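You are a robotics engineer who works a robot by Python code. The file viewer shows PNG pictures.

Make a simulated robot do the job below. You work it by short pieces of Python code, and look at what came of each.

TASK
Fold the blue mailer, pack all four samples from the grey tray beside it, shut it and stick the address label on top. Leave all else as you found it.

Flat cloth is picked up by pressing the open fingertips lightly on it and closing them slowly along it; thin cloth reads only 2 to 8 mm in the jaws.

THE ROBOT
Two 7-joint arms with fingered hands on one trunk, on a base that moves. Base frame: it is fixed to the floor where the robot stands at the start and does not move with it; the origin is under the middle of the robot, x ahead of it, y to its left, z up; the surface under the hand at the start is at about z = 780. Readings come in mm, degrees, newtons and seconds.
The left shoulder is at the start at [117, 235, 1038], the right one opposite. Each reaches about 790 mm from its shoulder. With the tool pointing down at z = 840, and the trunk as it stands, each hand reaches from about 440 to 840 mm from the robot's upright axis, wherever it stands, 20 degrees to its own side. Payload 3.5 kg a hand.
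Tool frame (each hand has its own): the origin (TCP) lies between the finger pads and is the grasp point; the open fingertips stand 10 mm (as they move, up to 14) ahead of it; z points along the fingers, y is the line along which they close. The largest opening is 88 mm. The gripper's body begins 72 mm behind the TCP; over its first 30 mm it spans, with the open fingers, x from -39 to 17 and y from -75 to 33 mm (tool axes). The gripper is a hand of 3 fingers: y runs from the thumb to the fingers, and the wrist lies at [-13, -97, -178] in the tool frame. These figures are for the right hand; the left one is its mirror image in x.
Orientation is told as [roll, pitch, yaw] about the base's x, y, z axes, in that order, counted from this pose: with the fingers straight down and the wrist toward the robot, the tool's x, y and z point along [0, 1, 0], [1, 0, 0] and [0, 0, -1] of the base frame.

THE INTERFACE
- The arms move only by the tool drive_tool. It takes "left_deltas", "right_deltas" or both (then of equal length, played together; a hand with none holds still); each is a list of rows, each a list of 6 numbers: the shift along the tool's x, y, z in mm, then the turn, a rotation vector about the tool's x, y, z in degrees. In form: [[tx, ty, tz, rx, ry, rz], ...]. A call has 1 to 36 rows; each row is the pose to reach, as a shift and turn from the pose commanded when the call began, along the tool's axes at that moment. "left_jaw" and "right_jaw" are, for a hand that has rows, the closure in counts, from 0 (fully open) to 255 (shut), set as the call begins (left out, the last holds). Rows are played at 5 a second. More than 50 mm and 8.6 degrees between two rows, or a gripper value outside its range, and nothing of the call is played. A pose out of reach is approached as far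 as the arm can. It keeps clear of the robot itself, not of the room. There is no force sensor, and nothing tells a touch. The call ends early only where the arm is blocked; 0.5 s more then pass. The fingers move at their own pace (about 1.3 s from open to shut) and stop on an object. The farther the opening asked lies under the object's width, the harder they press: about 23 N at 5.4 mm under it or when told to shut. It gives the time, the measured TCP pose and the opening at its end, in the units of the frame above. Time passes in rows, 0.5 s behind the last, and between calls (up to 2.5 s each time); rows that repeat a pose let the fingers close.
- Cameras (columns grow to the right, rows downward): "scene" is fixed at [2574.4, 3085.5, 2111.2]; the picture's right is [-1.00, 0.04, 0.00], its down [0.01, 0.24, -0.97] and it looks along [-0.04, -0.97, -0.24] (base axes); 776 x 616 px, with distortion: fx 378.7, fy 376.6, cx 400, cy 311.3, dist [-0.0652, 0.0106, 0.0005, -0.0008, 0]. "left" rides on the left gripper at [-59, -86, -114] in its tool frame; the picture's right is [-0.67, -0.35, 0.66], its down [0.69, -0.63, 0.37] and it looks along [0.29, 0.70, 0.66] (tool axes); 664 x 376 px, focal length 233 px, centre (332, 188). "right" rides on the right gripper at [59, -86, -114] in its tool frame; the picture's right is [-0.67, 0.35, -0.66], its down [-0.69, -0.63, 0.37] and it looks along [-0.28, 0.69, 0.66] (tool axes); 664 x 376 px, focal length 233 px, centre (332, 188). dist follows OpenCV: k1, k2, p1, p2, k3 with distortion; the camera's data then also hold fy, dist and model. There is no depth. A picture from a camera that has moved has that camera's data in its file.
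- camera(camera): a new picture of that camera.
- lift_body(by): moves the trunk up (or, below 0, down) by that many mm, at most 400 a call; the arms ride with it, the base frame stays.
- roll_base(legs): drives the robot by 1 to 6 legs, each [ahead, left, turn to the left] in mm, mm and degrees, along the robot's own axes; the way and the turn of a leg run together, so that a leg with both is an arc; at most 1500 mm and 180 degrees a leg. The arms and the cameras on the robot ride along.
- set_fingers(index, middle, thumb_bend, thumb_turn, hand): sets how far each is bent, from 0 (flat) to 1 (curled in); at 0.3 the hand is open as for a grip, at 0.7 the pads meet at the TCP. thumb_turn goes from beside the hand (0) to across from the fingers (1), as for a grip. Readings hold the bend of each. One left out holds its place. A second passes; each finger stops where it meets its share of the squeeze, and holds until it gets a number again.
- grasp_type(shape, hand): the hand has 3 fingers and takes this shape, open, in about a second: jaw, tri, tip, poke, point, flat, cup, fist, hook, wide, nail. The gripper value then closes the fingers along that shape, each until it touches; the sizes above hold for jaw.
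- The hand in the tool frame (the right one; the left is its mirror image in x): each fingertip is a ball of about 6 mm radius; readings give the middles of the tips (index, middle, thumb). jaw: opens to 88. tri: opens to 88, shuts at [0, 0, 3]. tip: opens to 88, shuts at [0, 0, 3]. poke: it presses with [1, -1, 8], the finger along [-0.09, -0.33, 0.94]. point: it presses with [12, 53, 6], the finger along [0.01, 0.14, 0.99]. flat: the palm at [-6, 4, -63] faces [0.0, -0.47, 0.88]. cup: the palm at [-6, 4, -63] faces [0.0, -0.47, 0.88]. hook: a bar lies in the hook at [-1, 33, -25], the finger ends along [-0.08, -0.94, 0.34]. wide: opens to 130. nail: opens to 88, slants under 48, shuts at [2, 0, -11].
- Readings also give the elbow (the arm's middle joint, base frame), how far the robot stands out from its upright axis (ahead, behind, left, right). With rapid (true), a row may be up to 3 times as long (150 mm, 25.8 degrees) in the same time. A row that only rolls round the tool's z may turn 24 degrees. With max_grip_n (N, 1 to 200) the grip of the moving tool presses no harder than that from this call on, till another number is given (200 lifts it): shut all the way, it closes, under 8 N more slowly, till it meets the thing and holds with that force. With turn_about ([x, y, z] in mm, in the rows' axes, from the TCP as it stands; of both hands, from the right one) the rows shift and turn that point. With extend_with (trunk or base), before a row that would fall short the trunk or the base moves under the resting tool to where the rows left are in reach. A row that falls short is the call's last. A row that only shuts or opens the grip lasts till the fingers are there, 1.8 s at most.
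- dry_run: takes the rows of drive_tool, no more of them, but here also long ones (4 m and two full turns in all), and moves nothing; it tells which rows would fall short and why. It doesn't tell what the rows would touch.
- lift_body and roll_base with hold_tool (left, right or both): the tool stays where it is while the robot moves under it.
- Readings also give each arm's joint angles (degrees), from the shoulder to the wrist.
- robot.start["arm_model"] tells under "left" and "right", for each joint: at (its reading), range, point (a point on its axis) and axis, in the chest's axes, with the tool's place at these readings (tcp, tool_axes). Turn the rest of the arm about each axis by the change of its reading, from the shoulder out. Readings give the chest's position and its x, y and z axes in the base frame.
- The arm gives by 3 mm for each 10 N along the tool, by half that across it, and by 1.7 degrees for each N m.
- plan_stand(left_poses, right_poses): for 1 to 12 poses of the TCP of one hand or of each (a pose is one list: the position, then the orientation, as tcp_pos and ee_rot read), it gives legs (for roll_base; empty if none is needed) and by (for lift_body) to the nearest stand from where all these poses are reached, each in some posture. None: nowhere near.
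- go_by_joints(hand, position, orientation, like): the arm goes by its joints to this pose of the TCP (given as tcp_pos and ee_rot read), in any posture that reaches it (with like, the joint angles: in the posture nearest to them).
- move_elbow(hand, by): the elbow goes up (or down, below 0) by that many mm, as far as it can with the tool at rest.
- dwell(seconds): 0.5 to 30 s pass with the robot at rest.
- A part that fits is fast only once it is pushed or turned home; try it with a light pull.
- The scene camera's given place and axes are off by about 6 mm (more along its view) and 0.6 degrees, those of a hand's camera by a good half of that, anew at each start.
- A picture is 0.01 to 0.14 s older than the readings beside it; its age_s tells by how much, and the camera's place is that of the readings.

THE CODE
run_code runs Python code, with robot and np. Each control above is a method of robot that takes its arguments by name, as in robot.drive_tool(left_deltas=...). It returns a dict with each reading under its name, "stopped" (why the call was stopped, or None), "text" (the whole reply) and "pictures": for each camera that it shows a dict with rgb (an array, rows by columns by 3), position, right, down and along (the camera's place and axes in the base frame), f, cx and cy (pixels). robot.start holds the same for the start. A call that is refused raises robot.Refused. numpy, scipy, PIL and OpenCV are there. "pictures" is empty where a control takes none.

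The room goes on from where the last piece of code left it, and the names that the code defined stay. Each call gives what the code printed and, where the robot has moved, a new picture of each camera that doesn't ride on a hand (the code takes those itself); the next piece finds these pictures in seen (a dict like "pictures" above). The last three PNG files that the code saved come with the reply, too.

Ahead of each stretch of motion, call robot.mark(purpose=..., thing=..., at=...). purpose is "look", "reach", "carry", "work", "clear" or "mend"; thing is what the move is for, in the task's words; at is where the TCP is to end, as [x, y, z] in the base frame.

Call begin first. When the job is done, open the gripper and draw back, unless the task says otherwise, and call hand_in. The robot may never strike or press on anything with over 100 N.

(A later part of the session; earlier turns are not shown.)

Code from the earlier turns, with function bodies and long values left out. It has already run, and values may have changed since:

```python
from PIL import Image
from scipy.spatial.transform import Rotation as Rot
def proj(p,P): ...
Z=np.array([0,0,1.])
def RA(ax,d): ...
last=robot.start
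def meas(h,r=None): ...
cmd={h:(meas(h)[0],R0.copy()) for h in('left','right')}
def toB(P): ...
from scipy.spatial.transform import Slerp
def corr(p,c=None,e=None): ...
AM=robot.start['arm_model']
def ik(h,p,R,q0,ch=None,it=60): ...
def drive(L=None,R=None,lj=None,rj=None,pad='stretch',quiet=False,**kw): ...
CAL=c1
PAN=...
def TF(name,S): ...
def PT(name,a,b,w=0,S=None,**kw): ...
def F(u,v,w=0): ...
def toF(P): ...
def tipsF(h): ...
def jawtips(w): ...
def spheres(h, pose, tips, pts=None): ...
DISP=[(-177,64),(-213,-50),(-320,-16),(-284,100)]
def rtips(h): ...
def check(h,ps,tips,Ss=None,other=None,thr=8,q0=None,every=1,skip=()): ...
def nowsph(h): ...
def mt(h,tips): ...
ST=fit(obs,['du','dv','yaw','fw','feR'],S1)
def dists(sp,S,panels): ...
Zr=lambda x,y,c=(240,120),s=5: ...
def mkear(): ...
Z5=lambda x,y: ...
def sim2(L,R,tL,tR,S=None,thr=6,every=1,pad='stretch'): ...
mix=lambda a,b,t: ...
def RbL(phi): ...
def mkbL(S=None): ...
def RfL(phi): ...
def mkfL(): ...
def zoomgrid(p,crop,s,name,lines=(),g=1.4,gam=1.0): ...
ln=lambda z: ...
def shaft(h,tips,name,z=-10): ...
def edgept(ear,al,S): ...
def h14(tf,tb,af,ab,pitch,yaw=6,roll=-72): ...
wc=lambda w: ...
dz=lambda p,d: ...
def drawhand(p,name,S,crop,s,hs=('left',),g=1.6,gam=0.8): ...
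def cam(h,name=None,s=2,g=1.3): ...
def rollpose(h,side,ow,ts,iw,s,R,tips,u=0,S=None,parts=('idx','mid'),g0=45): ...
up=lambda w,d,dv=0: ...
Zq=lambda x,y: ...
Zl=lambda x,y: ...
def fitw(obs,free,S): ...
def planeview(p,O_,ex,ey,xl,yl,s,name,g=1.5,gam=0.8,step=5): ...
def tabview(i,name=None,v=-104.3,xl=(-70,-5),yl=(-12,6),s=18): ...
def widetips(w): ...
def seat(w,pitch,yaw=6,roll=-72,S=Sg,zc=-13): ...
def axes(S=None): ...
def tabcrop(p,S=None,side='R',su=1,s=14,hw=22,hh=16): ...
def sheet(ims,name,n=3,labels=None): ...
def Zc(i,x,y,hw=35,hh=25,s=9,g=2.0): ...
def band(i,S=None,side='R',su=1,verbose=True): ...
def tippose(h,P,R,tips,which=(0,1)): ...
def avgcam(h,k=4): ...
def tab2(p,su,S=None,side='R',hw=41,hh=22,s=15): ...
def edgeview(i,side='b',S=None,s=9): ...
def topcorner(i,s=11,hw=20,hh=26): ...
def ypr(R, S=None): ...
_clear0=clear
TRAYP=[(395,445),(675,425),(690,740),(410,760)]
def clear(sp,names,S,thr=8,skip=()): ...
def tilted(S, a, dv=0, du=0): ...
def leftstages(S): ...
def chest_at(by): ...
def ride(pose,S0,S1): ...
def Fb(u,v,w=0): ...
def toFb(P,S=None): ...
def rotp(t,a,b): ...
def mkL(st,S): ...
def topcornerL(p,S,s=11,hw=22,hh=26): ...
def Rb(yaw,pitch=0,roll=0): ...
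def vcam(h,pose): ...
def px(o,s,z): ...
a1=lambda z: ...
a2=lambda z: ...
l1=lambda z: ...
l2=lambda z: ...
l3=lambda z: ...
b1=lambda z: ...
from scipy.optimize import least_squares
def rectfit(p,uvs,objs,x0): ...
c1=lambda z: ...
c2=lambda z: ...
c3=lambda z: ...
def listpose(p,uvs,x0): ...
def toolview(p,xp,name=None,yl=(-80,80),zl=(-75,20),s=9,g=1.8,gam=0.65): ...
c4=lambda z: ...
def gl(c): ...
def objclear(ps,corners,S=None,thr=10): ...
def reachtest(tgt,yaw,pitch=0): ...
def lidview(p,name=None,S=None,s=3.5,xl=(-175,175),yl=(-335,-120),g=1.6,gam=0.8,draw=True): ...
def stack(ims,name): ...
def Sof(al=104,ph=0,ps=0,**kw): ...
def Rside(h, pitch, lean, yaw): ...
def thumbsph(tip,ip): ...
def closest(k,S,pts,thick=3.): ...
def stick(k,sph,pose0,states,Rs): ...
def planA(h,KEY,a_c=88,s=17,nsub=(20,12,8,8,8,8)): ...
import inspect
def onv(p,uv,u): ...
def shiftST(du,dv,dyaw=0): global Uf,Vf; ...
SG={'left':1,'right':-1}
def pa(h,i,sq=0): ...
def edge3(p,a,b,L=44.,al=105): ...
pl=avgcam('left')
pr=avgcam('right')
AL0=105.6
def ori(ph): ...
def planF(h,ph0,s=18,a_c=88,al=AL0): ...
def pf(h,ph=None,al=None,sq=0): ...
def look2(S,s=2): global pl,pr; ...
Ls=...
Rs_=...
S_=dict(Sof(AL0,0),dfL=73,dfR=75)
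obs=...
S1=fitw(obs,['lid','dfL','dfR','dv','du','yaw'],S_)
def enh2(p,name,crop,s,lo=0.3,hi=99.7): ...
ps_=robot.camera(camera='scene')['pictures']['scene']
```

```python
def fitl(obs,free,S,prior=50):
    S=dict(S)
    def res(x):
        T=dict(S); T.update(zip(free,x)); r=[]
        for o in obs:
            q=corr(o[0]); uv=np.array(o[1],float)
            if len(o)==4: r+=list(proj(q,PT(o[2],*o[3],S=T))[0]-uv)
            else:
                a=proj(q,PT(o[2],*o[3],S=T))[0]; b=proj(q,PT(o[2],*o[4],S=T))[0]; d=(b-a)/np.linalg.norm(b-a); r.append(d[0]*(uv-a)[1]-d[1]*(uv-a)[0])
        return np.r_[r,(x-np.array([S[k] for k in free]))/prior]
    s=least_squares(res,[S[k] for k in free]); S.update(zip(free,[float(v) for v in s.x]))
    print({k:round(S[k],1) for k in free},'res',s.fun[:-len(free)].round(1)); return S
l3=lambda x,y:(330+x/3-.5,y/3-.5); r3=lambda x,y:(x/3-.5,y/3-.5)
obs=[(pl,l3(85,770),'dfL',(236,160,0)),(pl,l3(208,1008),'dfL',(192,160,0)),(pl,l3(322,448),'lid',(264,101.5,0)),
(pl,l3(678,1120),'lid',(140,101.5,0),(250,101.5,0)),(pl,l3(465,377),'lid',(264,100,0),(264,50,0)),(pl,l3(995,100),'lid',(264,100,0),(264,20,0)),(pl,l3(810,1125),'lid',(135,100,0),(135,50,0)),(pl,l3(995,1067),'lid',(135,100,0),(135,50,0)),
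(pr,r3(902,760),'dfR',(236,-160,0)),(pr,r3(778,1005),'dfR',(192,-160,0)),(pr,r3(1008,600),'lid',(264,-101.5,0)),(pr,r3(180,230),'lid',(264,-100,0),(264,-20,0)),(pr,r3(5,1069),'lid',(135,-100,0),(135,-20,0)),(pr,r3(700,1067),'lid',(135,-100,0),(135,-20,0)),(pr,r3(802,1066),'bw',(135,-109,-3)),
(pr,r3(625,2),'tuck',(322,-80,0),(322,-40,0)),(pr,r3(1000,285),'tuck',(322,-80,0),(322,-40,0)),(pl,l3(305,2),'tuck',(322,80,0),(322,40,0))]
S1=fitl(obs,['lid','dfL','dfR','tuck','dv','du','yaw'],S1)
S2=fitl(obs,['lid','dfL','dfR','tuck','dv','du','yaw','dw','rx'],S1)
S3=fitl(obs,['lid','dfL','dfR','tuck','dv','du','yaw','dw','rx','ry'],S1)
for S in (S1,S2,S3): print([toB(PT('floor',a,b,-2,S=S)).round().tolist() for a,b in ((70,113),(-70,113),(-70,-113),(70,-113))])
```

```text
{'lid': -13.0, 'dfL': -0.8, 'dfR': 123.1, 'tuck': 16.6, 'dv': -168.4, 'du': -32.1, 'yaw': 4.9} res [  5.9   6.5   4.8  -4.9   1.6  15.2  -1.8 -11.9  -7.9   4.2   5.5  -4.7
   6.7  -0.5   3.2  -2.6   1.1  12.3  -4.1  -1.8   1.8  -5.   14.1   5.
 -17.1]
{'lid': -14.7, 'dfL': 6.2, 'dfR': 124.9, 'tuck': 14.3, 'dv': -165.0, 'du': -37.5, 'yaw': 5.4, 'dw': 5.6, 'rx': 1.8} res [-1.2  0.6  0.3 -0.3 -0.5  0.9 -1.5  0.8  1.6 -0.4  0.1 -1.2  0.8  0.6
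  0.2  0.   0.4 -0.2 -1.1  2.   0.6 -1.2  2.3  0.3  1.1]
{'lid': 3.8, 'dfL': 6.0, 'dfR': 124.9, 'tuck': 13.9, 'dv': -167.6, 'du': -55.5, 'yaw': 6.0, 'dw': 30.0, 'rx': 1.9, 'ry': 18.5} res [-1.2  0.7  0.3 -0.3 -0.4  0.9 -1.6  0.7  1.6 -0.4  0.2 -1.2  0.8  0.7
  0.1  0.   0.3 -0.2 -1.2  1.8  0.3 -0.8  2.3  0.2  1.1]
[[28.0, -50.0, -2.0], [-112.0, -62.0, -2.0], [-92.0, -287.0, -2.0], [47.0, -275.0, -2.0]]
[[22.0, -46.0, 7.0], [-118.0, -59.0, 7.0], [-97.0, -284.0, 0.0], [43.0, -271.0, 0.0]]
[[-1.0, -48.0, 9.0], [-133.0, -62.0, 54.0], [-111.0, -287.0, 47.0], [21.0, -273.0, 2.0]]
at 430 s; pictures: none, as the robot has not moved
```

```python
St=dict(S2,du=-22,dv=-124,yaw=-4.0,dw=0,rx=0)
def mixS(A,B_,t): return {k:A[k]+(B_[k]-A[k])*t for k in A}
def carry(h,Sa,Sb,loc,n):
    p,R=cmd[h]; c=p+R@loc; return [(ride((c,R),Sa,mixS(Sa,Sb,t))[0]-R@loc,R) for t in np.linspace(0,1,n+1)[1:]]
Ls=carry('left',S2,St,np.array([6,-42,-11.]),6); Rs_=carry('right',S2,St,np.array([6,-41,3.]),6)
Ss=[mixS(S2,St,t) for t in np.linspace(0,1,7)[1:]]
check('left',Ls,rtips('left'),Ss=Ss,thr=8,every=2);check('right',Rs_,rtips('right'),Ss=Ss,thr=8,every=2)
print(toF(Ls[-1][0]-cmd['left'][0]+F(0,0)),toF(Rs_[-1][0]-cmd['right'][0]+F(0,0)))
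print([ (j['range']) for j in robot.start['arm_model']['right']['joints']] if 'joints' in robot.start['arm_model']['right'] else AM['right'])
```

```text
0 [87, 40, -40, 86, 43, -70, 84]  ez 942 {'thb-dfL': -2.1} 
2 [87, 40, -40, 81, 43, -66, 81]  ez 945 {'thb-dfL': -2.5} 
4 [88, 40, -41, 77, 43, -62, 77]  ez 949 {'thb-dfL': -2.8} 
5 [88, 40, -41, 74, 43, -60, 76]  ez 950 {'thb-dfL': -3.0} 
0 [69, 33, -16, 107, 34, -111, 96]  ez 855 {'idx-lid': 6.4, 'idx-tuck': 0.9, 'thb-dfR': -2.6} 
2 [70, 32, -17, 106, 33, -111, 97]  ez 856 {'idx-lid': 7.0, 'idx-tuck': -1.3, 'thb-dfR': -2.6} 
4 [71, 30, -19, 105, 31, -111, 98]  ez 857 {'idx-tuck': -3.3, 'thb-dfR': -2.7} 
5 [72, 29, -19, 104, 31, -111, 98]  ez 858 {'idx-tuck': -4.1, 'thb-dfR': -2.7} 
[ 40.5  36.2 -10.9] [-0.3 37.6 -3.2]
{'at': [138.74, 66.63, -90.54, 129.62, -122.71, 93.96, -114.03], 'range': [[-66.0, 170.0], [-23.0, 147.0], [-147.0, 147.0], [2.0, 144.0], [-164.0, 164.0], [-164.0, 164.0], [-172.0, 172.0]], 'point': [[35.8, -173.8, 0.2], [48.8, -230.9, 33.6], [87.3, -283.4, 96.1], [191.8, -383.3, 252.3], [221.4, -292.3, 258.4], [244.4, -102.1, 224.9], [288.7, -102.1, 192.4]], 'axis': [[-0.0009, -0.9556, 0.2948], [0.7542, -0.1943, -0.6272], [0.4263, -0.5817, 0.6928], [-0.7495, 0.2017, 0.6305], [0.1183, 0.978, -0.1722], [-0.0647, 0.3551, -0.9326], [0.8061, 0.0012, -0.5917]], 'slides': [False, False, False, False, False, False, False], 'tcp': [388.3, -89.2, 82.5], 'tool_axes': [[0.0003, 1.0, 0.0026], [0.9577, -0.0011, 0.2877], [0.2877, 0.0024, -0.9577]]}
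at 430 s; pictures: none, as the robot has not moved
```

```python
def carry2(h,Sa,Sb,loc,n,Rend):
    p,R=cmd[h]; c=p+R@loc; s=Slerp([0,1],Rot.from_matrix([R,Rend]))
    return [(ride((c,R),Sa,mixS(Sa,Sb,t))[0]-s(t).as_matrix()@loc,s(t).as_matrix()) for t in np.linspace(0,1,n+1)[1:]]
Rs_=carry2('right',S2,St,np.array([6,-41,3.]),6,RA(Z,-10)@cmd['right'][1])
check('right',Rs_,rtips('right'),Ss=Ss,thr=8,every=2)
robot.mark(purpose='mend',thing='blue mailer',at=[float(x) for x in Rs_[-1][0]])
drive(L=Ls,R=Rs_)
look2(St)
```

```text
0 [69, 32, -16, 107, 33, -112, 97]  ez 854 {'idx-lid': 6.3, 'idx-tuck': 2.4, 'thb-dfR': -2.6} 
2 [71, 29, -18, 105, 30, -116, 100]  ez 853 {'idx-lid': 6.3, 'idx-tuck': 3.3, 'thb-dfR': -2.6} 
4 [72, 26, -19, 103, 27, -120, 104]  ez 853 {'idx-lid': 6.4, 'idx-tuck': 4.2, 'thb-dfR': -2.6} 
5 [73, 24, -19, 102, 25, -122, 105]  ez 854 {'idx-lid': 6.5, 'idx-tuck': 4.7, 'thb-dfR': -2.6} 
{"left joints allow a turn about the tool's z of": [30.0, -80.0], "right joints allow a turn about the tool's z of": [80.0, -320.0]}
t 432.3
left B [115.3  39.4 167.6] err(B) [ 1.3 -1.8 -1.6] aerr [0.3 0.  0.1] w 72.2 tips [[152.2, 41.1, 186.1], [150.4, 55.4, 184.9], [81.8, 31.6, 145.0]] q [89.0, 39.0, -40.0, 75.0, 43.0, -61.0, 76.0] elb [416.0, 321.0, 948.0]
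right B [  44.2 -225.9  175.6] err(B) [-3.4  0.9  1.2] aerr [-0.1 -0.1  0.1] w 69.2 tips [[77.4, -239.3, 197.0], [70.7, -251.5, 190.5], [15.5, -205.9, 152.0]] q [73.0, 24.0, -19.0, 103.0, 26.0, -123.0, 106.0] elb [393.0, -282.0, 855.0]
[ -0.1 -41.2   1.2] [  0.6 -42.1   2.1]
[86.5, 159.6, 145.0] [40.1, -82.5, 152.0]
at 432 s; pictures: scene, l.png, r.png
```

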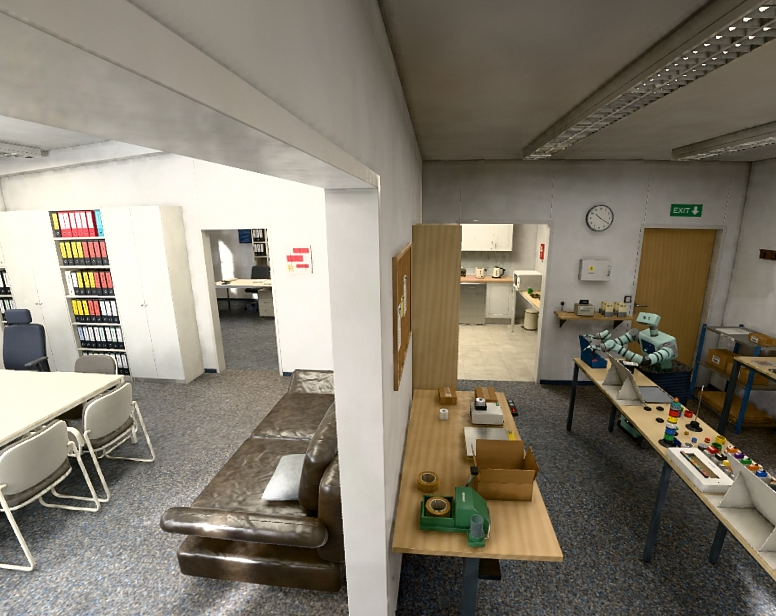

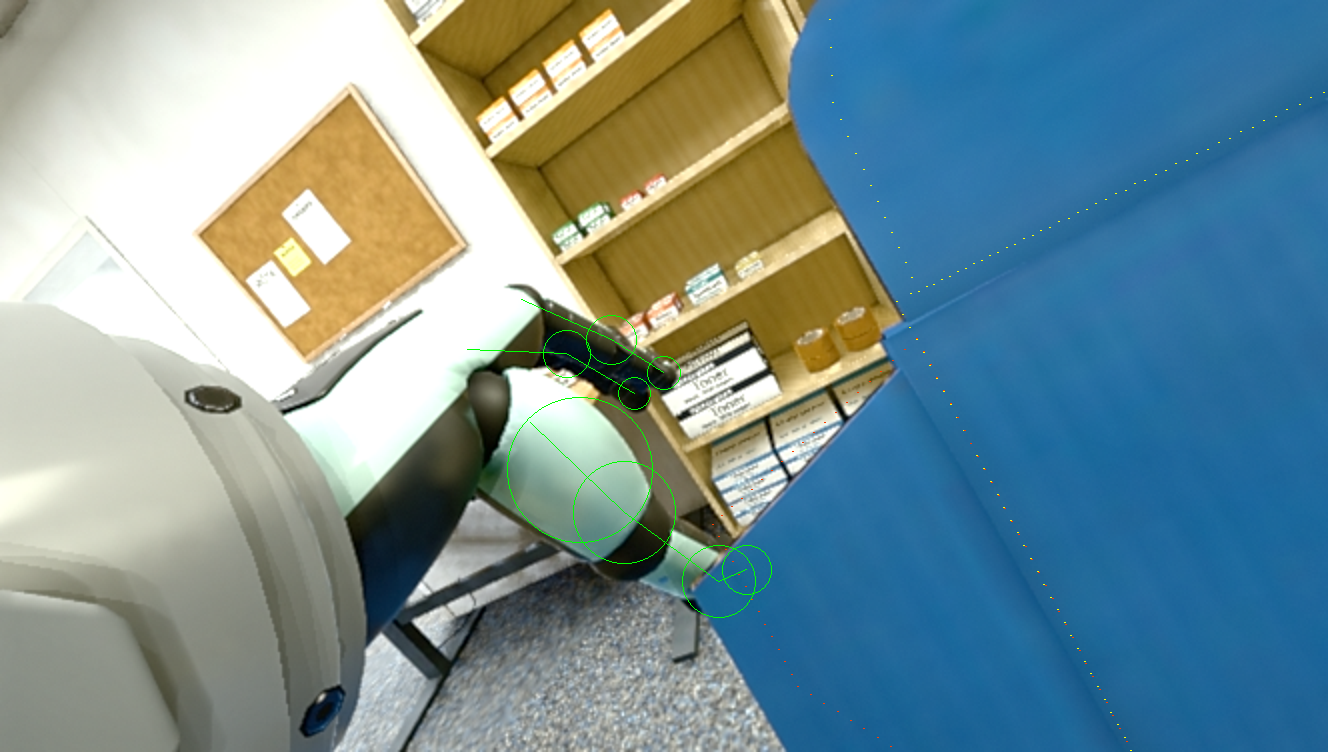

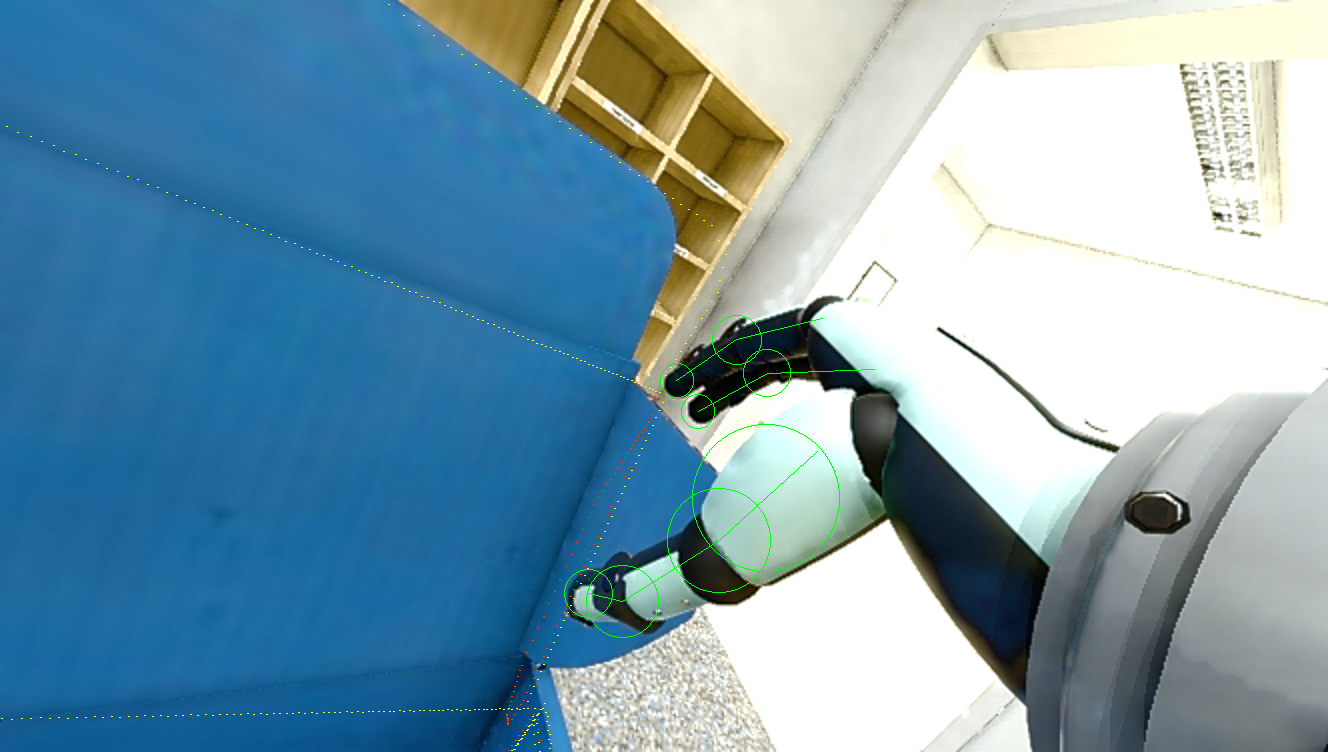

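```python
enh2(pl,'l.png',(330,0,664,376),3); enh2(pr,'r.png',(0,0,380,376),3)
h2=lambda x,y:(x/2-.5,y/2-.5)
obs=[(pl,h2(694,597),'dfL',(236,160,0)),(pl,h2(786,750),'dfL',(236,160,0),(192,160,0)),(pl,h2(883,337),'lid',(264,101.5,0)),(pl,h2(1125,748),'lid',(140,101.5,0),(250,101.5,0)),(pl,h2(1010,272),'lid',(264,100,0),(264,50,0)),
(pr,h2(641,363),'lid',(264,-101.5,0)),(pr,h2(552,667),'bw',(135,-109,-3)),(pr,h2(527,654),'lid',(135,-101.5,0)),(pr,h2(200,688),'lid',(135,-100,0),(135,-20,0)),(pr,h2(716,470),'dfR',(236,-160,0),(255,-101.5,0)),(pr,h2(692,620),'dfR',(192,-160,0),(163,-141,0)),
(pr,h2(400,3),'tuck',(322,-80,0),(322,-40,0)),(pr,h2(640,175),'tuck',(322,-80,0),(322,-40,0))]
S1=fitl(obs,['lid','dfL','dfR','tuck','dv','du','yaw'],dict(St,dfR=30,dfL=15))
S2=fitl(obs,['lid','dfL','dfR','tuck','dv','du','yaw','dw','rx'],S1)
drawhand(pr,'r2.png',S2,(0,0,664,376),2,hs=('right',))
```

```text
{'lid': -13.6, 'dfL': 6.1, 'dfR': 53.1, 'tuck': 17.0, 'dv': -131.9, 'du': -18.3, 'yaw': 4.0} res [  0.2  -0.5  -1.1   3.8  -5.   -1.6   4.   -0.4   3.  -11.1  -6.4  -6.2
   4.3   4.5   1.1  -0.7   2.3   0.6]
{'lid': -13.9, 'dfL': 7.1, 'dfR': 59.3, 'tuck': 8.9, 'dv': -133.6, 'du': -18.3, 'yaw': 2.7, 'dw': 1.0, 'rx': -1.7} res [ 2.2  0.9  1.7 -1.1  0.3 -1.   2.7  1.1 -0.7 -6.9 -7.  -2.1  3.6  3.6
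 -1.8  2.   2.2 -3.1]
at 432 s; pictures: l.png, r.png, r2.png
```

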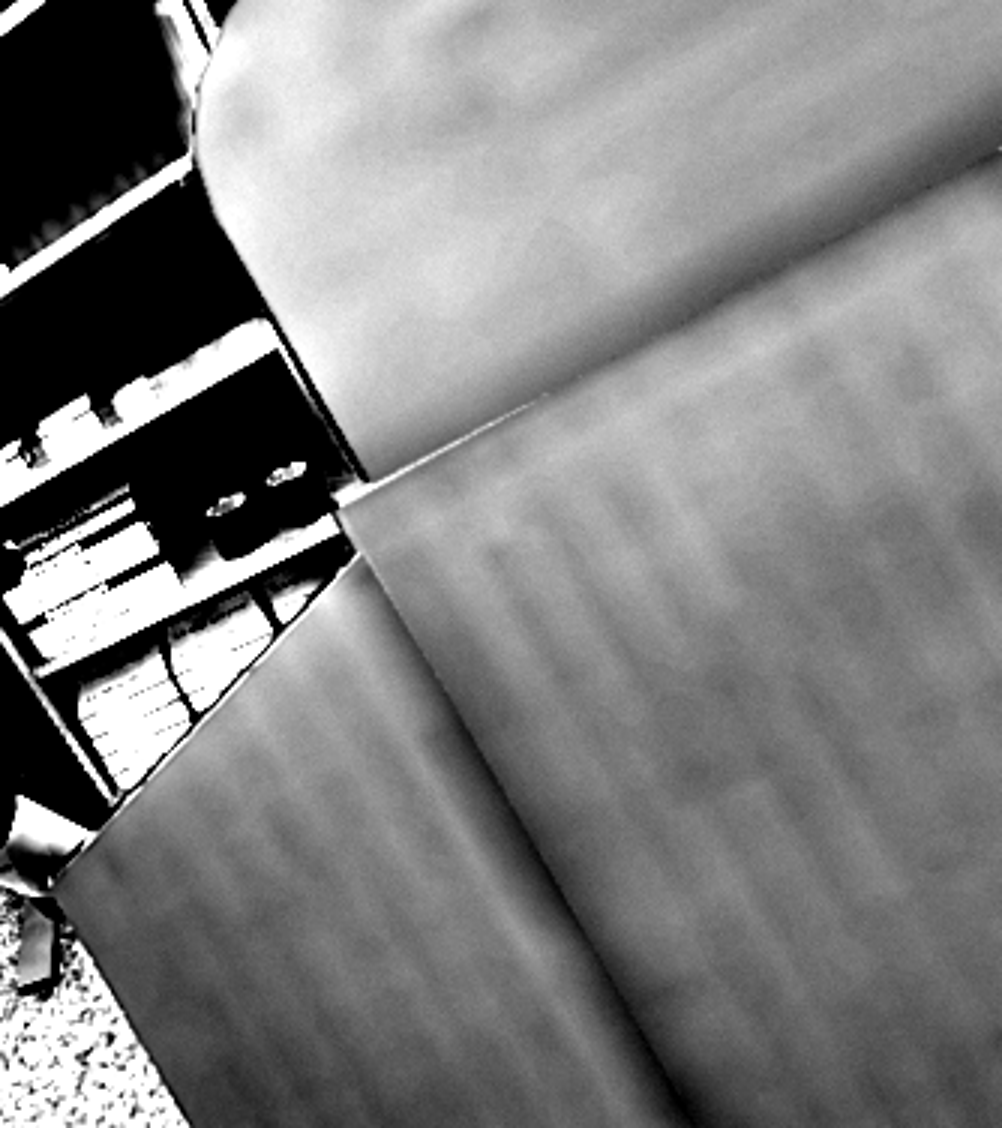

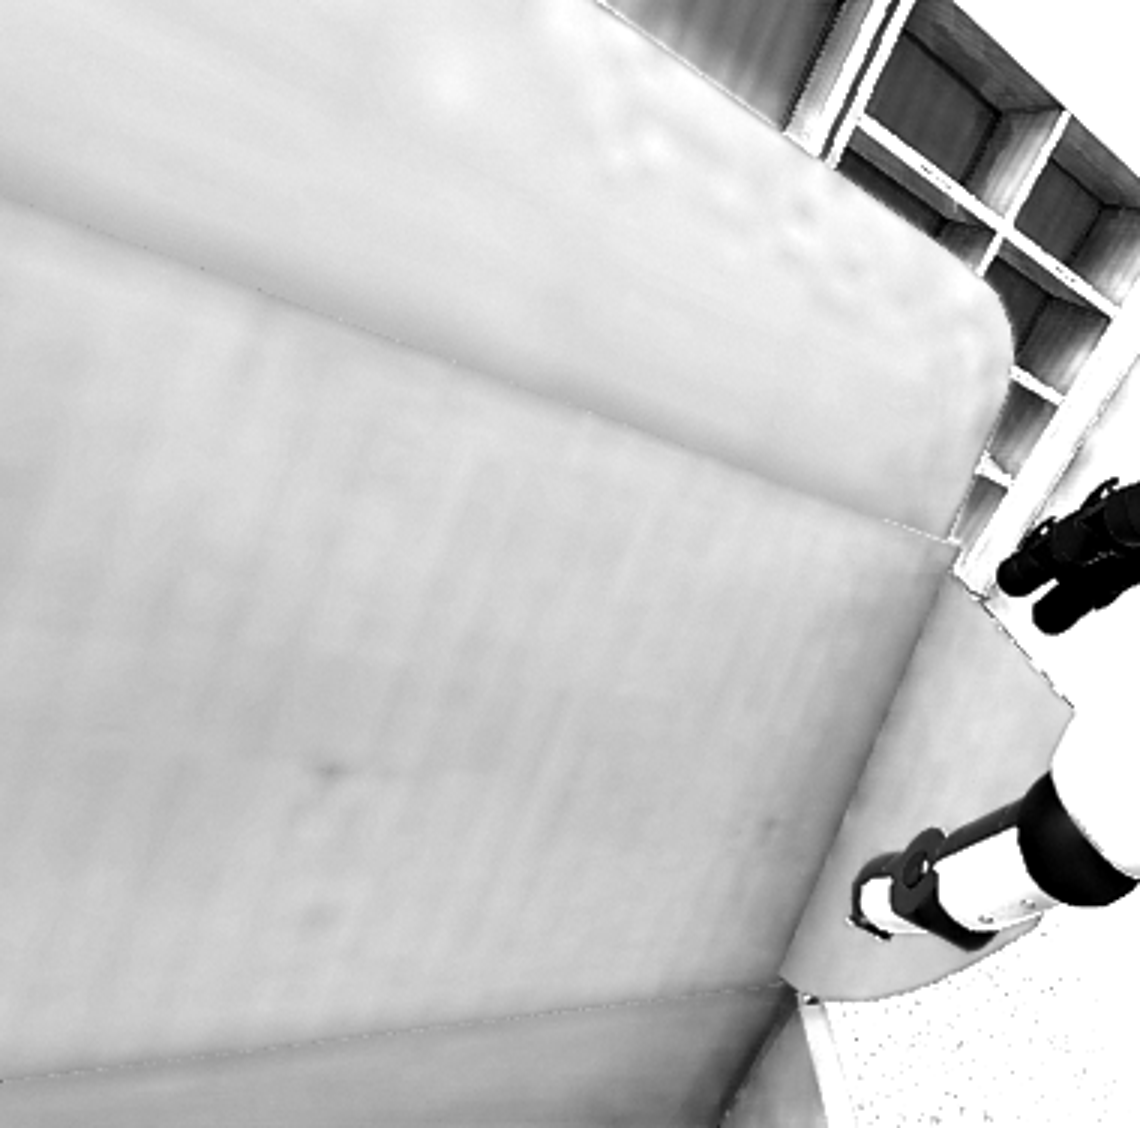

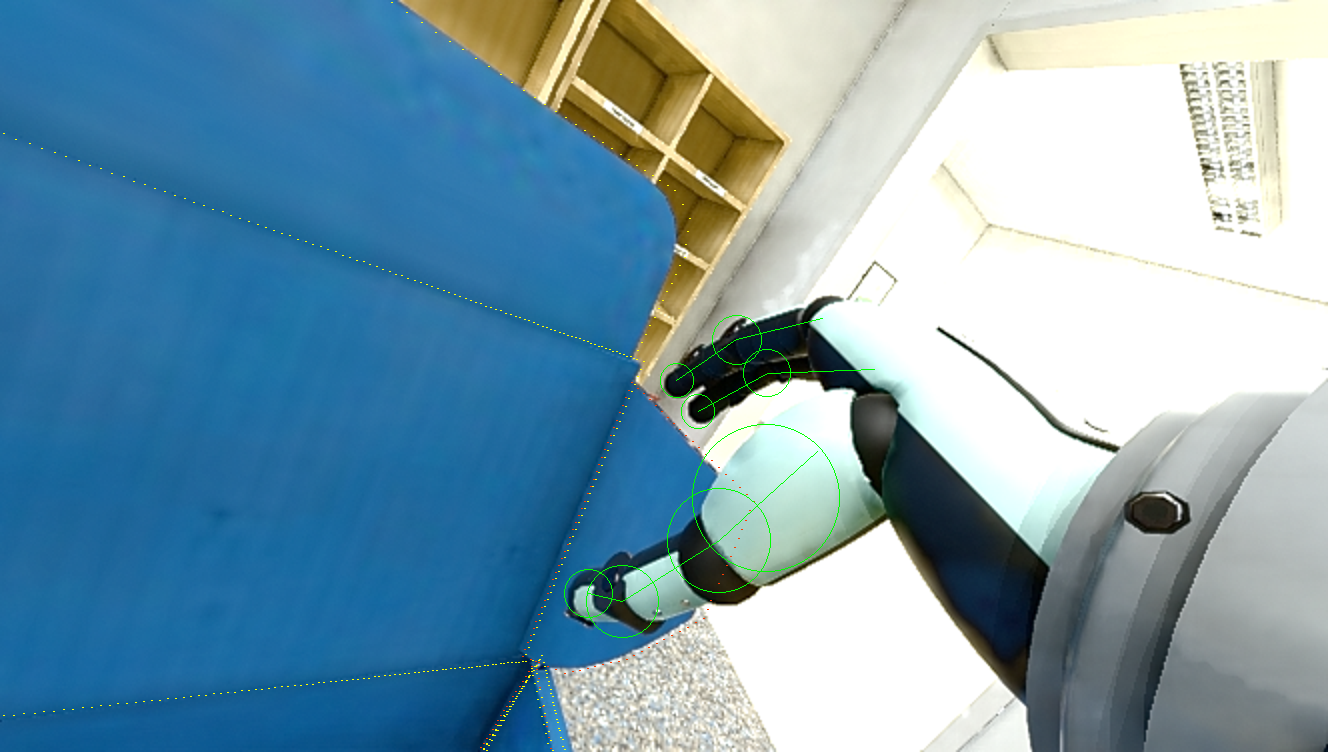

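```python
obs=[(pl,l3(54,890),'dfL',(236,160,0)),(pl,l3(188,1124),'dfL',(236,160,0),(192,160,0)),(pl,l3(338,512),'lid',(264,101.5,0)),(pl,l3(690,1120),'lid',(140,101.5,0),(250,101.5,0)),(pl,l3(545,396),'lid',(264,100,0),(264,50,0)),(pl,l3(995,150),'lid',(264,100,0),(264,20,0)),
(pr,r3(960,546),'lid',(264,-101.5,0)),(pr,r3(260,290),'lid',(264,-100,0),(264,-20,0)),(pr,r3(785,975),'lid',(136,-101.5,0)),(pr,r3(5,1080),'lid',(135,-100,0),(135,-20,0)),(pr,r3(600,998),'lid',(135,-100,0),(135,-20,0)),(pr,r3(1072,708),'dfR',(236,-160,0),(255,-101.5,0)),(pr,r3(1038,925),'dfR',(192,-160,0),(163,-141,0)),
(pr,r3(600,2),'tuck',(322,-80,0),(322,-40,0)),(pr,r3(950,255),'tuck',(322,-80,0),(322,-40,0)),(pl,l3(240,2),'tuck',(317,92,0),(322,82,0))]
S1=fitl(obs,['lid','dfL','dfR','tuck','dv','du','yaw'],S1)
S2=fitl(obs,['lid','dfL','dfR','tuck','dv','du','yaw','dw','rx'],S1)
for S in (S1,S2): print([toB(PT('floor',a,b,-2,S=S)).round().tolist() for a,b in ((70,113),(-70,113),(-70,-113),(70,-113))])
drawhand(pl,'l.png',S1,(0,0,664,376),2,hs=('left',));drawhand(pr,'r.png',S1,(0,0,664,376),2,hs=('right',))
print(CAL)
```

```text
{'lid': -12.4, 'dfL': -3.5, 'dfR': 58.0, 'tuck': 24.0, 'dv': -132.6, 'du': -17.5, 'yaw': 5.6} res [-2.9 -0.9 -0.4  3.  -3.4 -2.1  0.7  0.5 -1.8  0.7  2.1 -5.9  1.3 -0.6
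  1.6  1.6 -1.3  2.5  0.7  1.6]
{'lid': -12.5, 'dfL': -3.3, 'dfR': 61.0, 'tuck': 26.1, 'dv': -133.9, 'du': -17.6, 'yaw': 4.9, 'dw': 0.7, 'rx': -1.0} res [-1.7  0.5  1.2  0.2  0.1 -1.9 -0.3  1.2 -0.4 -1.5  1.5 -3.3  0.8 -1.2
  1.4 -0.3  0.4  1.6 -2.1  0. ]
[[41.0, -13.0, -2.0], [-98.0, -27.0, -2.0], [-76.0, -252.0, -2.0], [63.0, -238.0, -2.0]]
[[43.0, -15.0, -3.0], [-97.0, -27.0, -3.0], [-78.0, -252.0, 1.0], [62.0, -241.0, 1.0]]
{'left': array([-0.95661529,  0.97186412, -2.38782272,  0.10025925, -0.04180987,
        0.05331499]), 'right': array([-1.54289775, -5.43695649, -1.12984129, -0.29766889,  0.02634091,
       -0.16975682])}
at 432 s; pictures: l.png, r.png
```

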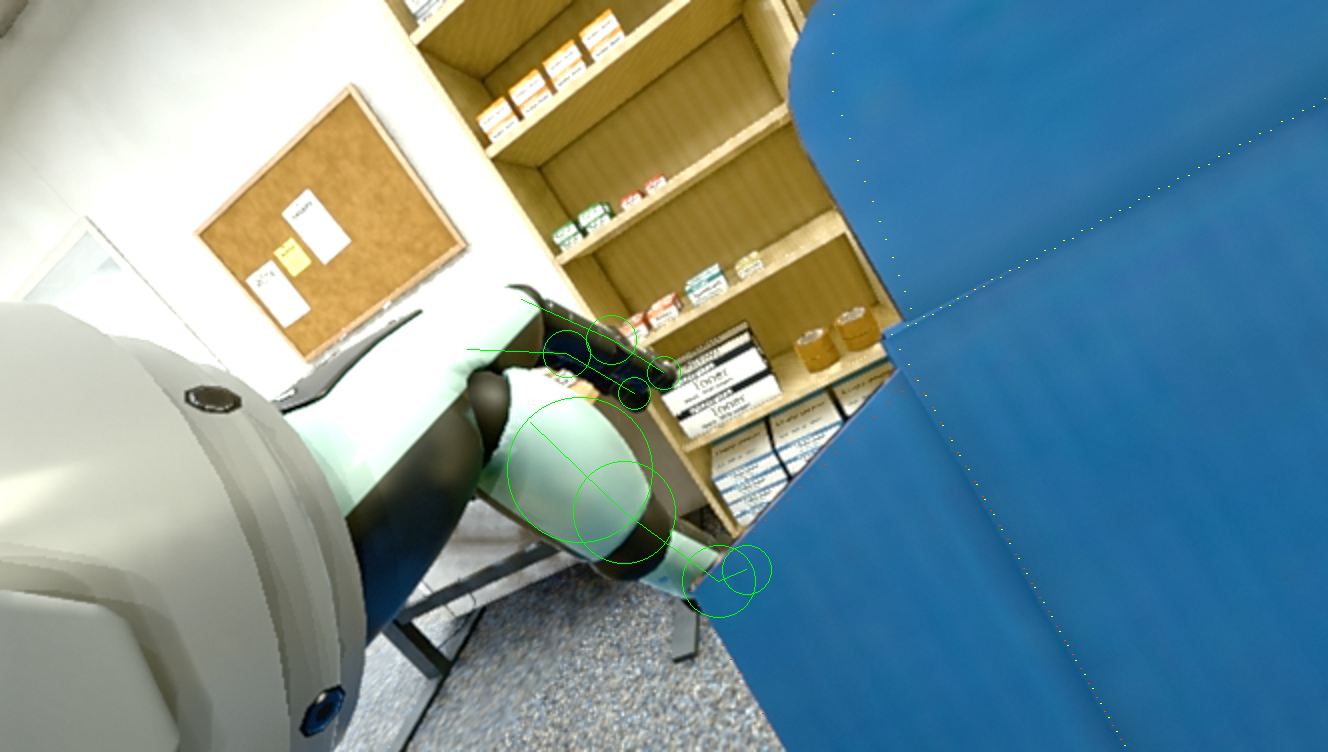

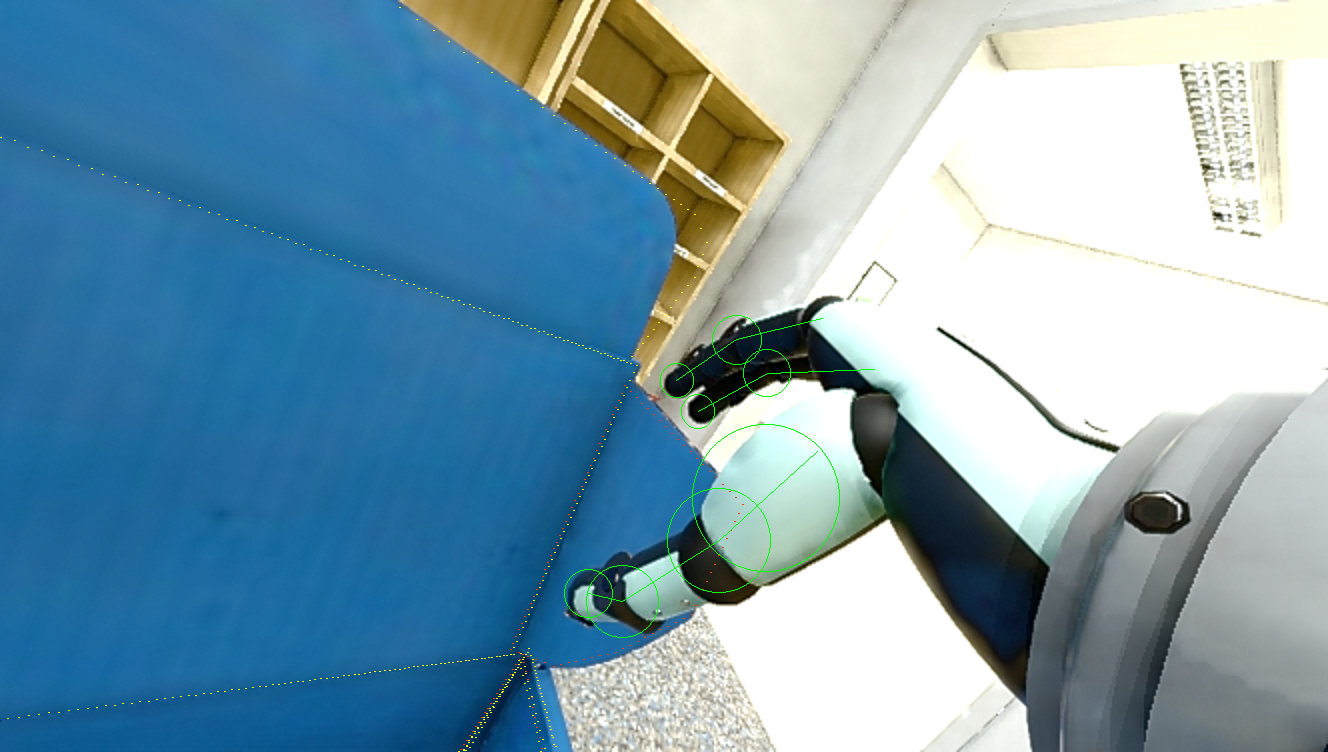

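```python
ST.update(du=-17.8,dv=-132.8,yaw=4.6,lid=-13,dfL=2,dfR=58,tuck=16); shiftST(0,0)
print(tipsF('left'),tipsF('right'))
print([toF(PT('dfL',a,160,0)) for a in (192,236)],[toF(PT('dfR',a,-160,0)) for a in (192,236)])
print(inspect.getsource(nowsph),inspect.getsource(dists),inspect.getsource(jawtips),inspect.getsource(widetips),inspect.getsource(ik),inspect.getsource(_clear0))
for h in SG:
    sp,n=spheres(h,meas(h),rtips(h)); print(h,clear(sp,n,ST,25))
def oriof(h,R):
    sg=SG[h]; f=lambda x: Rot.from_matrix(Rside(h,*x).T@R).as_rotvec()
    return least_squares(f,[20,20,0]).x.round(1)
print(oriof('left',cmd['left'][1]),oriof('right',cmd['right'][1]))
```

```text
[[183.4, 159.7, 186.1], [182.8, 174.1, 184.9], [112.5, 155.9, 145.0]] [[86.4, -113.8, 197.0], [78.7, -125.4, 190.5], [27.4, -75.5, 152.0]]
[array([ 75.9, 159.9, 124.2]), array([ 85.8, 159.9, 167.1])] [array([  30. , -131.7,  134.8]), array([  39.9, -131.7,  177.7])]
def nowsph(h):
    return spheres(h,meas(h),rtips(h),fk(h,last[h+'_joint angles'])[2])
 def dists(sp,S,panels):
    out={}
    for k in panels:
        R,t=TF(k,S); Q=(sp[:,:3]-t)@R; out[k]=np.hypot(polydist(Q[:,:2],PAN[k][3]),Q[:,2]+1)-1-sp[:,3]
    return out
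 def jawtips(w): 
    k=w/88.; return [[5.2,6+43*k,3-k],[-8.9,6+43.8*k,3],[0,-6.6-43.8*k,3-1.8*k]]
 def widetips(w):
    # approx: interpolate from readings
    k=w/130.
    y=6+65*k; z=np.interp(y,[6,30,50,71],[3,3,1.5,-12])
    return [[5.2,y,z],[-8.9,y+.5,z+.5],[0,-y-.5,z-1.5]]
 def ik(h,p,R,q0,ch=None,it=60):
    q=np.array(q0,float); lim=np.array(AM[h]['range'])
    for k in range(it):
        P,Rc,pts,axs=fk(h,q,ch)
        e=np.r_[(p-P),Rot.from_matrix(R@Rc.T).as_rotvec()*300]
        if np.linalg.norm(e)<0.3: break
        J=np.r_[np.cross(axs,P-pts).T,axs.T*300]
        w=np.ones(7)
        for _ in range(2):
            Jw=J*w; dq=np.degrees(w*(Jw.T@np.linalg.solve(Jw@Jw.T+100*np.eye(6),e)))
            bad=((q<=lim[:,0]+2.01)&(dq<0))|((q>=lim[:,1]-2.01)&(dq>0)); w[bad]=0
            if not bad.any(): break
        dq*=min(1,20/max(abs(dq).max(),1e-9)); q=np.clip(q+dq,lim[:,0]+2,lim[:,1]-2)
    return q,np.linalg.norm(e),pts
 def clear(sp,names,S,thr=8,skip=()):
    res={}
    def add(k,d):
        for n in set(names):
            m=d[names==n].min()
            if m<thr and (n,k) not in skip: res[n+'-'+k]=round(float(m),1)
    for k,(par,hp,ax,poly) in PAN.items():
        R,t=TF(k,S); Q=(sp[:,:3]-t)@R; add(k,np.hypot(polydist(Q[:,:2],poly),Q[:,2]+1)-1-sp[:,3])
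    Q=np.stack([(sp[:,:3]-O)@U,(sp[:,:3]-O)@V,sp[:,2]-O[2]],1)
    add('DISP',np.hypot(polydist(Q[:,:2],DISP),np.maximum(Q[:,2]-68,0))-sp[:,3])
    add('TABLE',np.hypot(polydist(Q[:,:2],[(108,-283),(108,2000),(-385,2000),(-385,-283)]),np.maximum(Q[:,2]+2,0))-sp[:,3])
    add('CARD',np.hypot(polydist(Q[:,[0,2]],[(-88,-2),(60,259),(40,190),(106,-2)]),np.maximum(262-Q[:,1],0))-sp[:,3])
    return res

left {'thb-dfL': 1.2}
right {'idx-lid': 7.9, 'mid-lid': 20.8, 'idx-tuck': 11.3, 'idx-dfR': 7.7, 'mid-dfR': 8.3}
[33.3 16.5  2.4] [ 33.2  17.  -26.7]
at 432 s; pictures: none, as the robot has not moved
```

```python
print('tray',[toB(np.r_[p,782]).round().tolist() for p in TRAYP], 'disp',DISP)
print({k:last[k] for k in last if 'stand' in k or 'chest' in k})
def Sx(al,pl_=97,pr_=97,ps=45): return dict(ST,lid=90-al,dfL=pl_,dfR=pr_,tuck=ps)
def lidco(P,S):
    R_,t_=TF('lid',S); q=R_.T@(P-t_); return np.array([q[0]-135,q[1],-q[2]-3])   # a, v, height over outer face
def cup(h,S,o,w,a_t,b_t,gap=6.0):
    k='dfL' if h=='left' else 'dfR'; R_=Rside(h,*o); tp=jawtips(w)
    P=PT(k,135+a_t,SG[h]*(101.5+b_t),-3-gap,S=S); return tippose(h,P,R_,tp,(2,))
res=[]
for h in ('left','right'):
  for o in [(p_,l_,y_) for p_ in (0,10,20,30) for l_ in (35,45,55,65) for y_ in (20,30,40)]:
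    S=Sx(103)
    for w in (40,55):
        tp=jawtips(w); R_=Rside(h,*o)
        # choose b so the nearest finger just clears the lid
        for b in np.arange(48,14,-1.):
            ps=cup(h,S,o,w,75,b); sp,n=spheres(h,ps,tp); d=dists(sp,S,['lid','tuck'])
            m=np.minimum(d['lid'],d['tuck'])
            if m.min()>0.5 and min(lidco(ps[0]+ps[1]@t,S)[2] for t in mt(h,tp)[:2])>6: break
        else: continue
        lc=[lidco(ps[0]+ps[1]@t,S) for t in mt(h,tp)[:2]]
        q,e,pts=ik(h,*ps,last[h+'_joint angles'])
        ov=101.5-min(abs(x[1]) for x in lc)
        if ov>8: res.append((h,o,w,b,round(ov),np.round(lc).tolist(),n[m.argmin()],round(e),q.round().astype(int).tolist(),int(pts[3][2])))
for r in res:
    if r[7]<3: print(*r)
print(len(res))
```

```text
8.0], [84.0, -87.0, 15.0]] idx 0 [81, 35, -2, 66, 98, -106, 51] 918
right (0, 35, 30) 40 32.0 26 [[87.0, -76.0, 6.0], [80.0, -85.0, 14.0]] idx 0 [88, 36, -5, 51, 106, -107, 37] 948
right (0, 35, 30) 55 44.0 35 [[90.0, -67.0, 7.0], [83.0, -76.0, 15.0]] idx 0 [87, 35, -5, 54, 106, -108, 39] 944
right (0, 35, 40) 40 26.0 32 [[86.0, -69.0, 7.0], [79.0, -78.0, 16.0]] idx 0 [98, 34, -8, 30, 112, -111, 21] 995
right (0, 35, 40) 55 37.0 43 [[88.0, -58.0, 7.0], [82.0, -67.0, 16.0]] idx 0 [95, 34, -8, 36, 112, -112, 25] 984
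right (0, 45, 20) 40 36.0 18 [[89.0, -84.0, 7.0], [80.0, -92.0, 13.0]] idx 0 [80, 35, 0, 61, 103, -102, 48] 914
right (0, 45, 20) 55 48.0 25 [[92.0, -77.0, 9.0], [83.0, -86.0, 14.0]] idx 0 [80, 35, 1, 63, 103, -103, 49] 910
right (0, 45, 30) 40 32.0 25 [[88.0, -76.0, 7.0], [79.0, -84.0, 14.0]] idx 0 [88, 35, -2, 45, 111, -107, 36] 949
right (0, 45, 30) 55 45.0 34 [[91.0, -67.0, 6.0], [82.0, -75.0, 13.0]] idx 0 [86, 35, -2, 49, 111, -108, 39] 941
right (0, 45, 40) 55 37.0 43 [[89.0, -59.0, 7.0], [80.0, -66.0, 16.0]] idx 0 [103, 33, -5, 15, 115, -112, 18] 1020
right (0, 55, 20) 40 36.0 17 [[90.0, -84.0, 7.0], [79.0, -91.0, 13.0]] idx 0 [79, 35, 3, 58, 109, -99, 47] 905
right (0, 55, 20) 55 48.0 24 [[93.0, -78.0, 9.0], [82.0, -84.0, 14.0]] idx 0 [78, 34, 3, 60, 108, -100, 48] 901
right (0, 55, 30) 40 32.0 25 [[89.0, -77.0, 7.0], [78.0, -83.0, 13.0]] idx 0 [88, 34, 1, 38, 117, -107, 35] 950
right (0, 55, 30) 55 45.0 34 [[92.0, -68.0, 6.0], [81.0, -74.0, 13.0]] idx 0 [86, 34, 1, 43, 117, -107, 38] 940
right (0, 65, 20) 40 37.0 17 [[90.0, -85.0, 6.0], [78.0, -90.0, 11.0]] idx 0 [77, 34, 5, 55, 114, -97, 46] 895
right (0, 65, 20) 55 48.0 23 [[93.0, -78.0, 9.0], [81.0, -83.0, 14.0]] idx 0 [76, 33, 6, 57, 114, -97, 47] 891
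right (0, 65, 30) 40 32.0 24 [[89.0, -77.0, 7.0], [77.0, -82.0, 13.0]] idx 0 [89, 33, 4, 30, 122, -108, 34] 954
right (0, 65, 30) 55 45.0 33 [[92.0, -68.0, 6.0], [80.0, -73.0, 12.0]] idx 0 [86, 33, 4, 36, 122, -108, 38] 939
right (10, 35, 20) 40 36.0 13 [[96.0, -88.0, 6.0], [89.0, -99.0, 12.0]] idx 0 [75, 39, -5, 76, 92, -92, 50] 897
right (10, 35, 20) 55 47.0 18 [[101.0, -83.0, 9.0], [94.0, -94.0, 15.0]] idx 0 [75, 39, -4, 77, 92, -93, 51] 896
right (10, 35, 30) 40 32.0 21 [[95.0, -81.0, 7.0], [88.0, -90.0, 14.0]] idx 0 [80, 40, -7, 66, 103, -93, 37] 918
right (10, 35, 30) 55 45.0 29 [[100.0, -73.0, 6.0], [93.0, -82.0, 14.0]] idx 0 [79, 39, -7, 68, 102, -94, 39] 915
right (10, 35, 40) 40 27.0 28 [[94.0, -74.0, 7.0], [87.0, -82.0, 16.0]] idx 0 [86, 39, -10, 52, 113, -98, 25] 945
right (10, 35, 40) 55 39.0 38 [[98.0, -64.0, 6.0], [92.0, -72.0, 16.0]] idx 0 [85, 38, -9, 55, 112, -99, 27] 941
right (10, 45, 20) 40 36.0 12 [[96.0, -90.0, 7.0], [86.0, -99.0, 13.0]] idx 0 [73, 38, -2, 74, 97, -88, 49] 887
right (10, 45, 20) 55 48.0 17 [[100.0, -85.0, 9.0], [91.0, -94.0, 15.0]] idx 0 [73, 38, -1, 75, 97, -89, 51] 885
right (10, 45, 30) 40 33.0 20 [[95.0, -82.0, 7.0], [86.0, -90.0, 14.0]] idx 0 [78, 38, -4, 62, 108, -93, 38] 911
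right (10, 45, 30) 55 46.0 27 [[100.0, -74.0, 6.0], [91.0, -83.0, 14.0]] idx 0 [78, 38, -3, 64, 108, -94, 40] 907
right (10, 45, 40) 40 28.0 27 [[94.0, -75.0, 7.0], [85.0, -82.0, 16.0]] idx 0 [87, 37, -6, 44, 118, -101, 26] 947
right (10, 45, 40) 55 40.0 36 [[98.0, -65.0, 7.0], [90.0, -72.0, 15.0]] idx 0 [86, 37, -6, 48, 117, -101, 28] 940
right (10, 55, 20) 40 37.0 10 [[95.0, -91.0, 7.0], [84.0, -98.0, 12.0]] idx 0 [71, 37, 1, 71, 102, -85, 49] 876
right (10, 55, 20) 55 48.0 15 [[100.0, -87.0, 9.0], [89.0, -94.0, 15.0]] idx 0 [70, 37, 1, 73, 102, -86, 50] 874
right (10, 55, 30) 40 34.0 18 [[94.0, -83.0, 7.0], [84.0, -90.0, 13.0]] idx 0 [77, 37, 0, 58, 113, -93, 38] 903
right (10, 55, 30) 55 47.0 25 [[99.0, -76.0, 7.0], [88.0, -82.0, 13.0]] idx 0 [76, 36, 0, 61, 112, -93, 41] 898
right (10, 55, 40) 40 30.0 26 [[93.0, -76.0, 6.0], [83.0, -82.0, 14.0]] idx 0 [88, 35, -2, 37, 122, -104, 27] 948
right (10, 55, 40) 55 41.0 35 [[98.0, -67.0, 7.0], [87.0, -72.0, 15.0]] idx 0 [86, 35, -2, 41, 122, -103, 30] 940
right (10, 65, 20) 40 38.0 9 [[94.0, -93.0, 6.0], [82.0, -98.0, 11.0]] idx 0 [69, 35, 4, 69, 107, -83, 48] 863
right (10, 65, 20) 55 48.0 13 [[99.0, -88.0, 10.0], [87.0, -93.0, 16.0]] idx 0 [68, 35, 4, 71, 106, -83, 49] 862
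right (10, 65, 30) 40 35.0 17 [[94.0, -84.0, 6.0], [82.0, -89.0, 12.0]] idx 0 [76, 35, 3, 54, 118, -93, 39] 895
right (10, 65, 30) 55 48.0 24 [[98.0, -77.0, 7.0], [86.0, -82.0, 13.0]] idx 0 [75, 35, 4, 57, 117, -93, 41] 889
right (10, 65, 40) 40 31.0 24 [[93.0, -77.0, 6.0], [81.0, -81.0, 13.0]] idx 0 [89, 34, 2, 29, 126, -106, 28] 953
right (10, 65, 40) 55 43.0 34 [[97.0, -68.0, 6.0], [85.0, -72.0, 13.0]] idx 0 [86, 34, 2, 35, 126, -105, 32] 940
right (20, 35, 20) 55 45.0 11 [[110.0, -90.0, 8.0], [103.0, -101.0, 14.0]] idx 0 [69, 43, -7, 87, 84, -78, 53] 881
right (20, 35, 30) 40 31.0 15 [[102.0, -86.0, 7.0], [95.0, -96.0, 14.0]] idx 0 [73, 44, -10, 77, 98, -77, 37] 898
right (20, 35, 30) 55 43.0 21 [[109.0, -80.0, 7.0], [102.0, -90.0, 15.0]] idx 0 [73, 43, -9, 78, 97, -79, 39] 896
right (20, 35, 40) 40 27.0 22 [[101.0, -79.0, 7.0], [95.0, -87.0, 16.0]] idx 0 [78, 43, -11, 65, 110, -83, 24] 916
right (20, 35, 40) 55 38.0 31 [[108.0, -71.0, 7.0], [101.0, -79.0, 16.0]] idx 0 [78, 42, -10, 67, 109, -83, 26] 914
right (20, 45, 20) 55 48.0 8 [[108.0, -93.0, 7.0], [99.0, -102.0, 13.0]] idx 0 [66, 41, -4, 86, 88, -75, 54] 867
right (20, 45, 30) 40 33.0 13 [[101.0, -88.0, 6.0], [92.0, -97.0, 14.0]] idx 0 [71, 42, -6, 74, 102, -78, 38] 886
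right (20, 45, 30) 55 46.0 19 [[108.0, -83.0, 6.0], [99.0, -91.0, 14.0]] idx 0 [71, 41, -5, 76, 102, -78, 40] 885
right (20, 45, 40) 40 29.0 20 [[100.0, -81.0, 7.0], [92.0, -88.0, 15.0]] idx 0 [77, 40, -7, 60, 115, -86, 27] 910
right (20, 45, 40) 55 41.0 28 [[107.0, -73.0, 7.0], [98.0, -80.0, 15.0]] idx 0 [77, 40, -6, 63, 114, -86, 29] 907
right (20, 55, 30) 40 34.0 11 [[100.0, -91.0, 7.0], [89.0, -97.0, 14.0]] idx 0 [70, 39, -2, 71, 107, -78, 40] 875
right (20, 55, 30) 55 48.0 16 [[106.0, -85.0, 6.0], [95.0, -92.0, 13.0]] idx 0 [69, 39, -1, 73, 106, -78, 42] 872
right (20, 55, 40) 40 31.0 19 [[99.0, -83.0, 7.0], [89.0, -88.0, 15.0]] idx 0 [77, 38, -3, 56, 119, -88, 29] 903
right (20, 55, 40) 55 44.0 26 [[105.0, -75.0, 6.0], [94.0, -81.0, 14.0]] idx 0 [76, 38, -2, 59, 118, -88, 32] 898
right (20, 65, 30) 40 36.0 9 [[98.0, -92.0, 7.0], [86.0, -97.0, 13.0]] idx 0 [68, 37, 2, 69, 111, -78, 42] 863
right (20, 65, 30) 55 48.0 14 [[103.0, -88.0, 8.0], [91.0, -92.0, 14.0]] idx 0 [67, 36, 2, 71, 110, -78, 43] 860
right (20, 65, 40) 40 33.0 17 [[97.0, -84.0, 7.0], [86.0, -88.0, 14.0]] idx 0 [76, 36, 1, 53, 122, -90, 33] 895
right (20, 65, 40) 55 46.0 24 [[102.0, -77.0, 7.0], [91.0, -81.0, 13.0]] idx 0 [75, 36, 1, 56, 121, -89, 35] 889
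right (30, 35, 30) 40 28.0 9 [[108.0, -92.0, 7.0], [102.0, -102.0, 15.0]] idx 0 [67, 48, -13, 85, 90, -60, 38] 888
right (30, 35, 30) 55 39.0 13 [[117.0, -88.0, 8.0], [111.0, -98.0, 16.0]] idx 0 [67, 48, -13, 86, 89, -61, 40] 888
right (30, 35, 40) 40 26.0 16 [[108.0, -85.0, 6.0], [101.0, -94.0, 16.0]] idx 0 [71, 47, -14, 75, 107, -65, 22] 900
right (30, 35, 40) 55 36.0 23 [[116.0, -79.0, 7.0], [110.0, -87.0, 17.0]] idx 0 [71, 47, -14, 76, 106, -65, 24] 900
right (30, 45, 30) 55 43.0 9 [[115.0, -92.0, 7.0], [106.0, -100.0, 15.0]] idx 0 [65, 45, -8, 85, 94, -62, 42] 872
right (30, 45, 40) 40 29.0 14 [[106.0, -88.0, 6.0], [98.0, -95.0, 15.0]] idx 0 [70, 44, -9, 72, 111, -68, 26] 887
right (30, 45, 40) 55 40.0 19 [[114.0, -82.0, 7.0], [106.0, -89.0, 16.0]] idx 0 [70, 44, -9, 74, 109, -68, 27] 887
right (30, 55, 40) 40 32.0 11 [[104.0, -90.0, 6.0], [94.0, -96.0, 14.0]] idx 0 [69, 41, -5, 70, 113, -71, 30] 875
right (30, 55, 40) 55 44.0 16 [[111.0, -85.0, 7.0], [101.0, -91.0, 15.0]] idx 0 [68, 41, -4, 72, 112, -71, 32] 873
right (30, 65, 40) 40 34.0 9 [[101.0, -92.0, 7.0], [89.0, -96.0, 14.0]] idx 0 [67, 38, -1, 67, 116, -73, 34] 863
right (30, 65, 40) 55 47.0 14 [[107.0, -88.0, 7.0], [96.0, -91.0, 14.0]] idx 0 [67, 38, 0, 70, 115, -73, 36] 860
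154
at 432 s; pictures: none, as the robot has not moved
```

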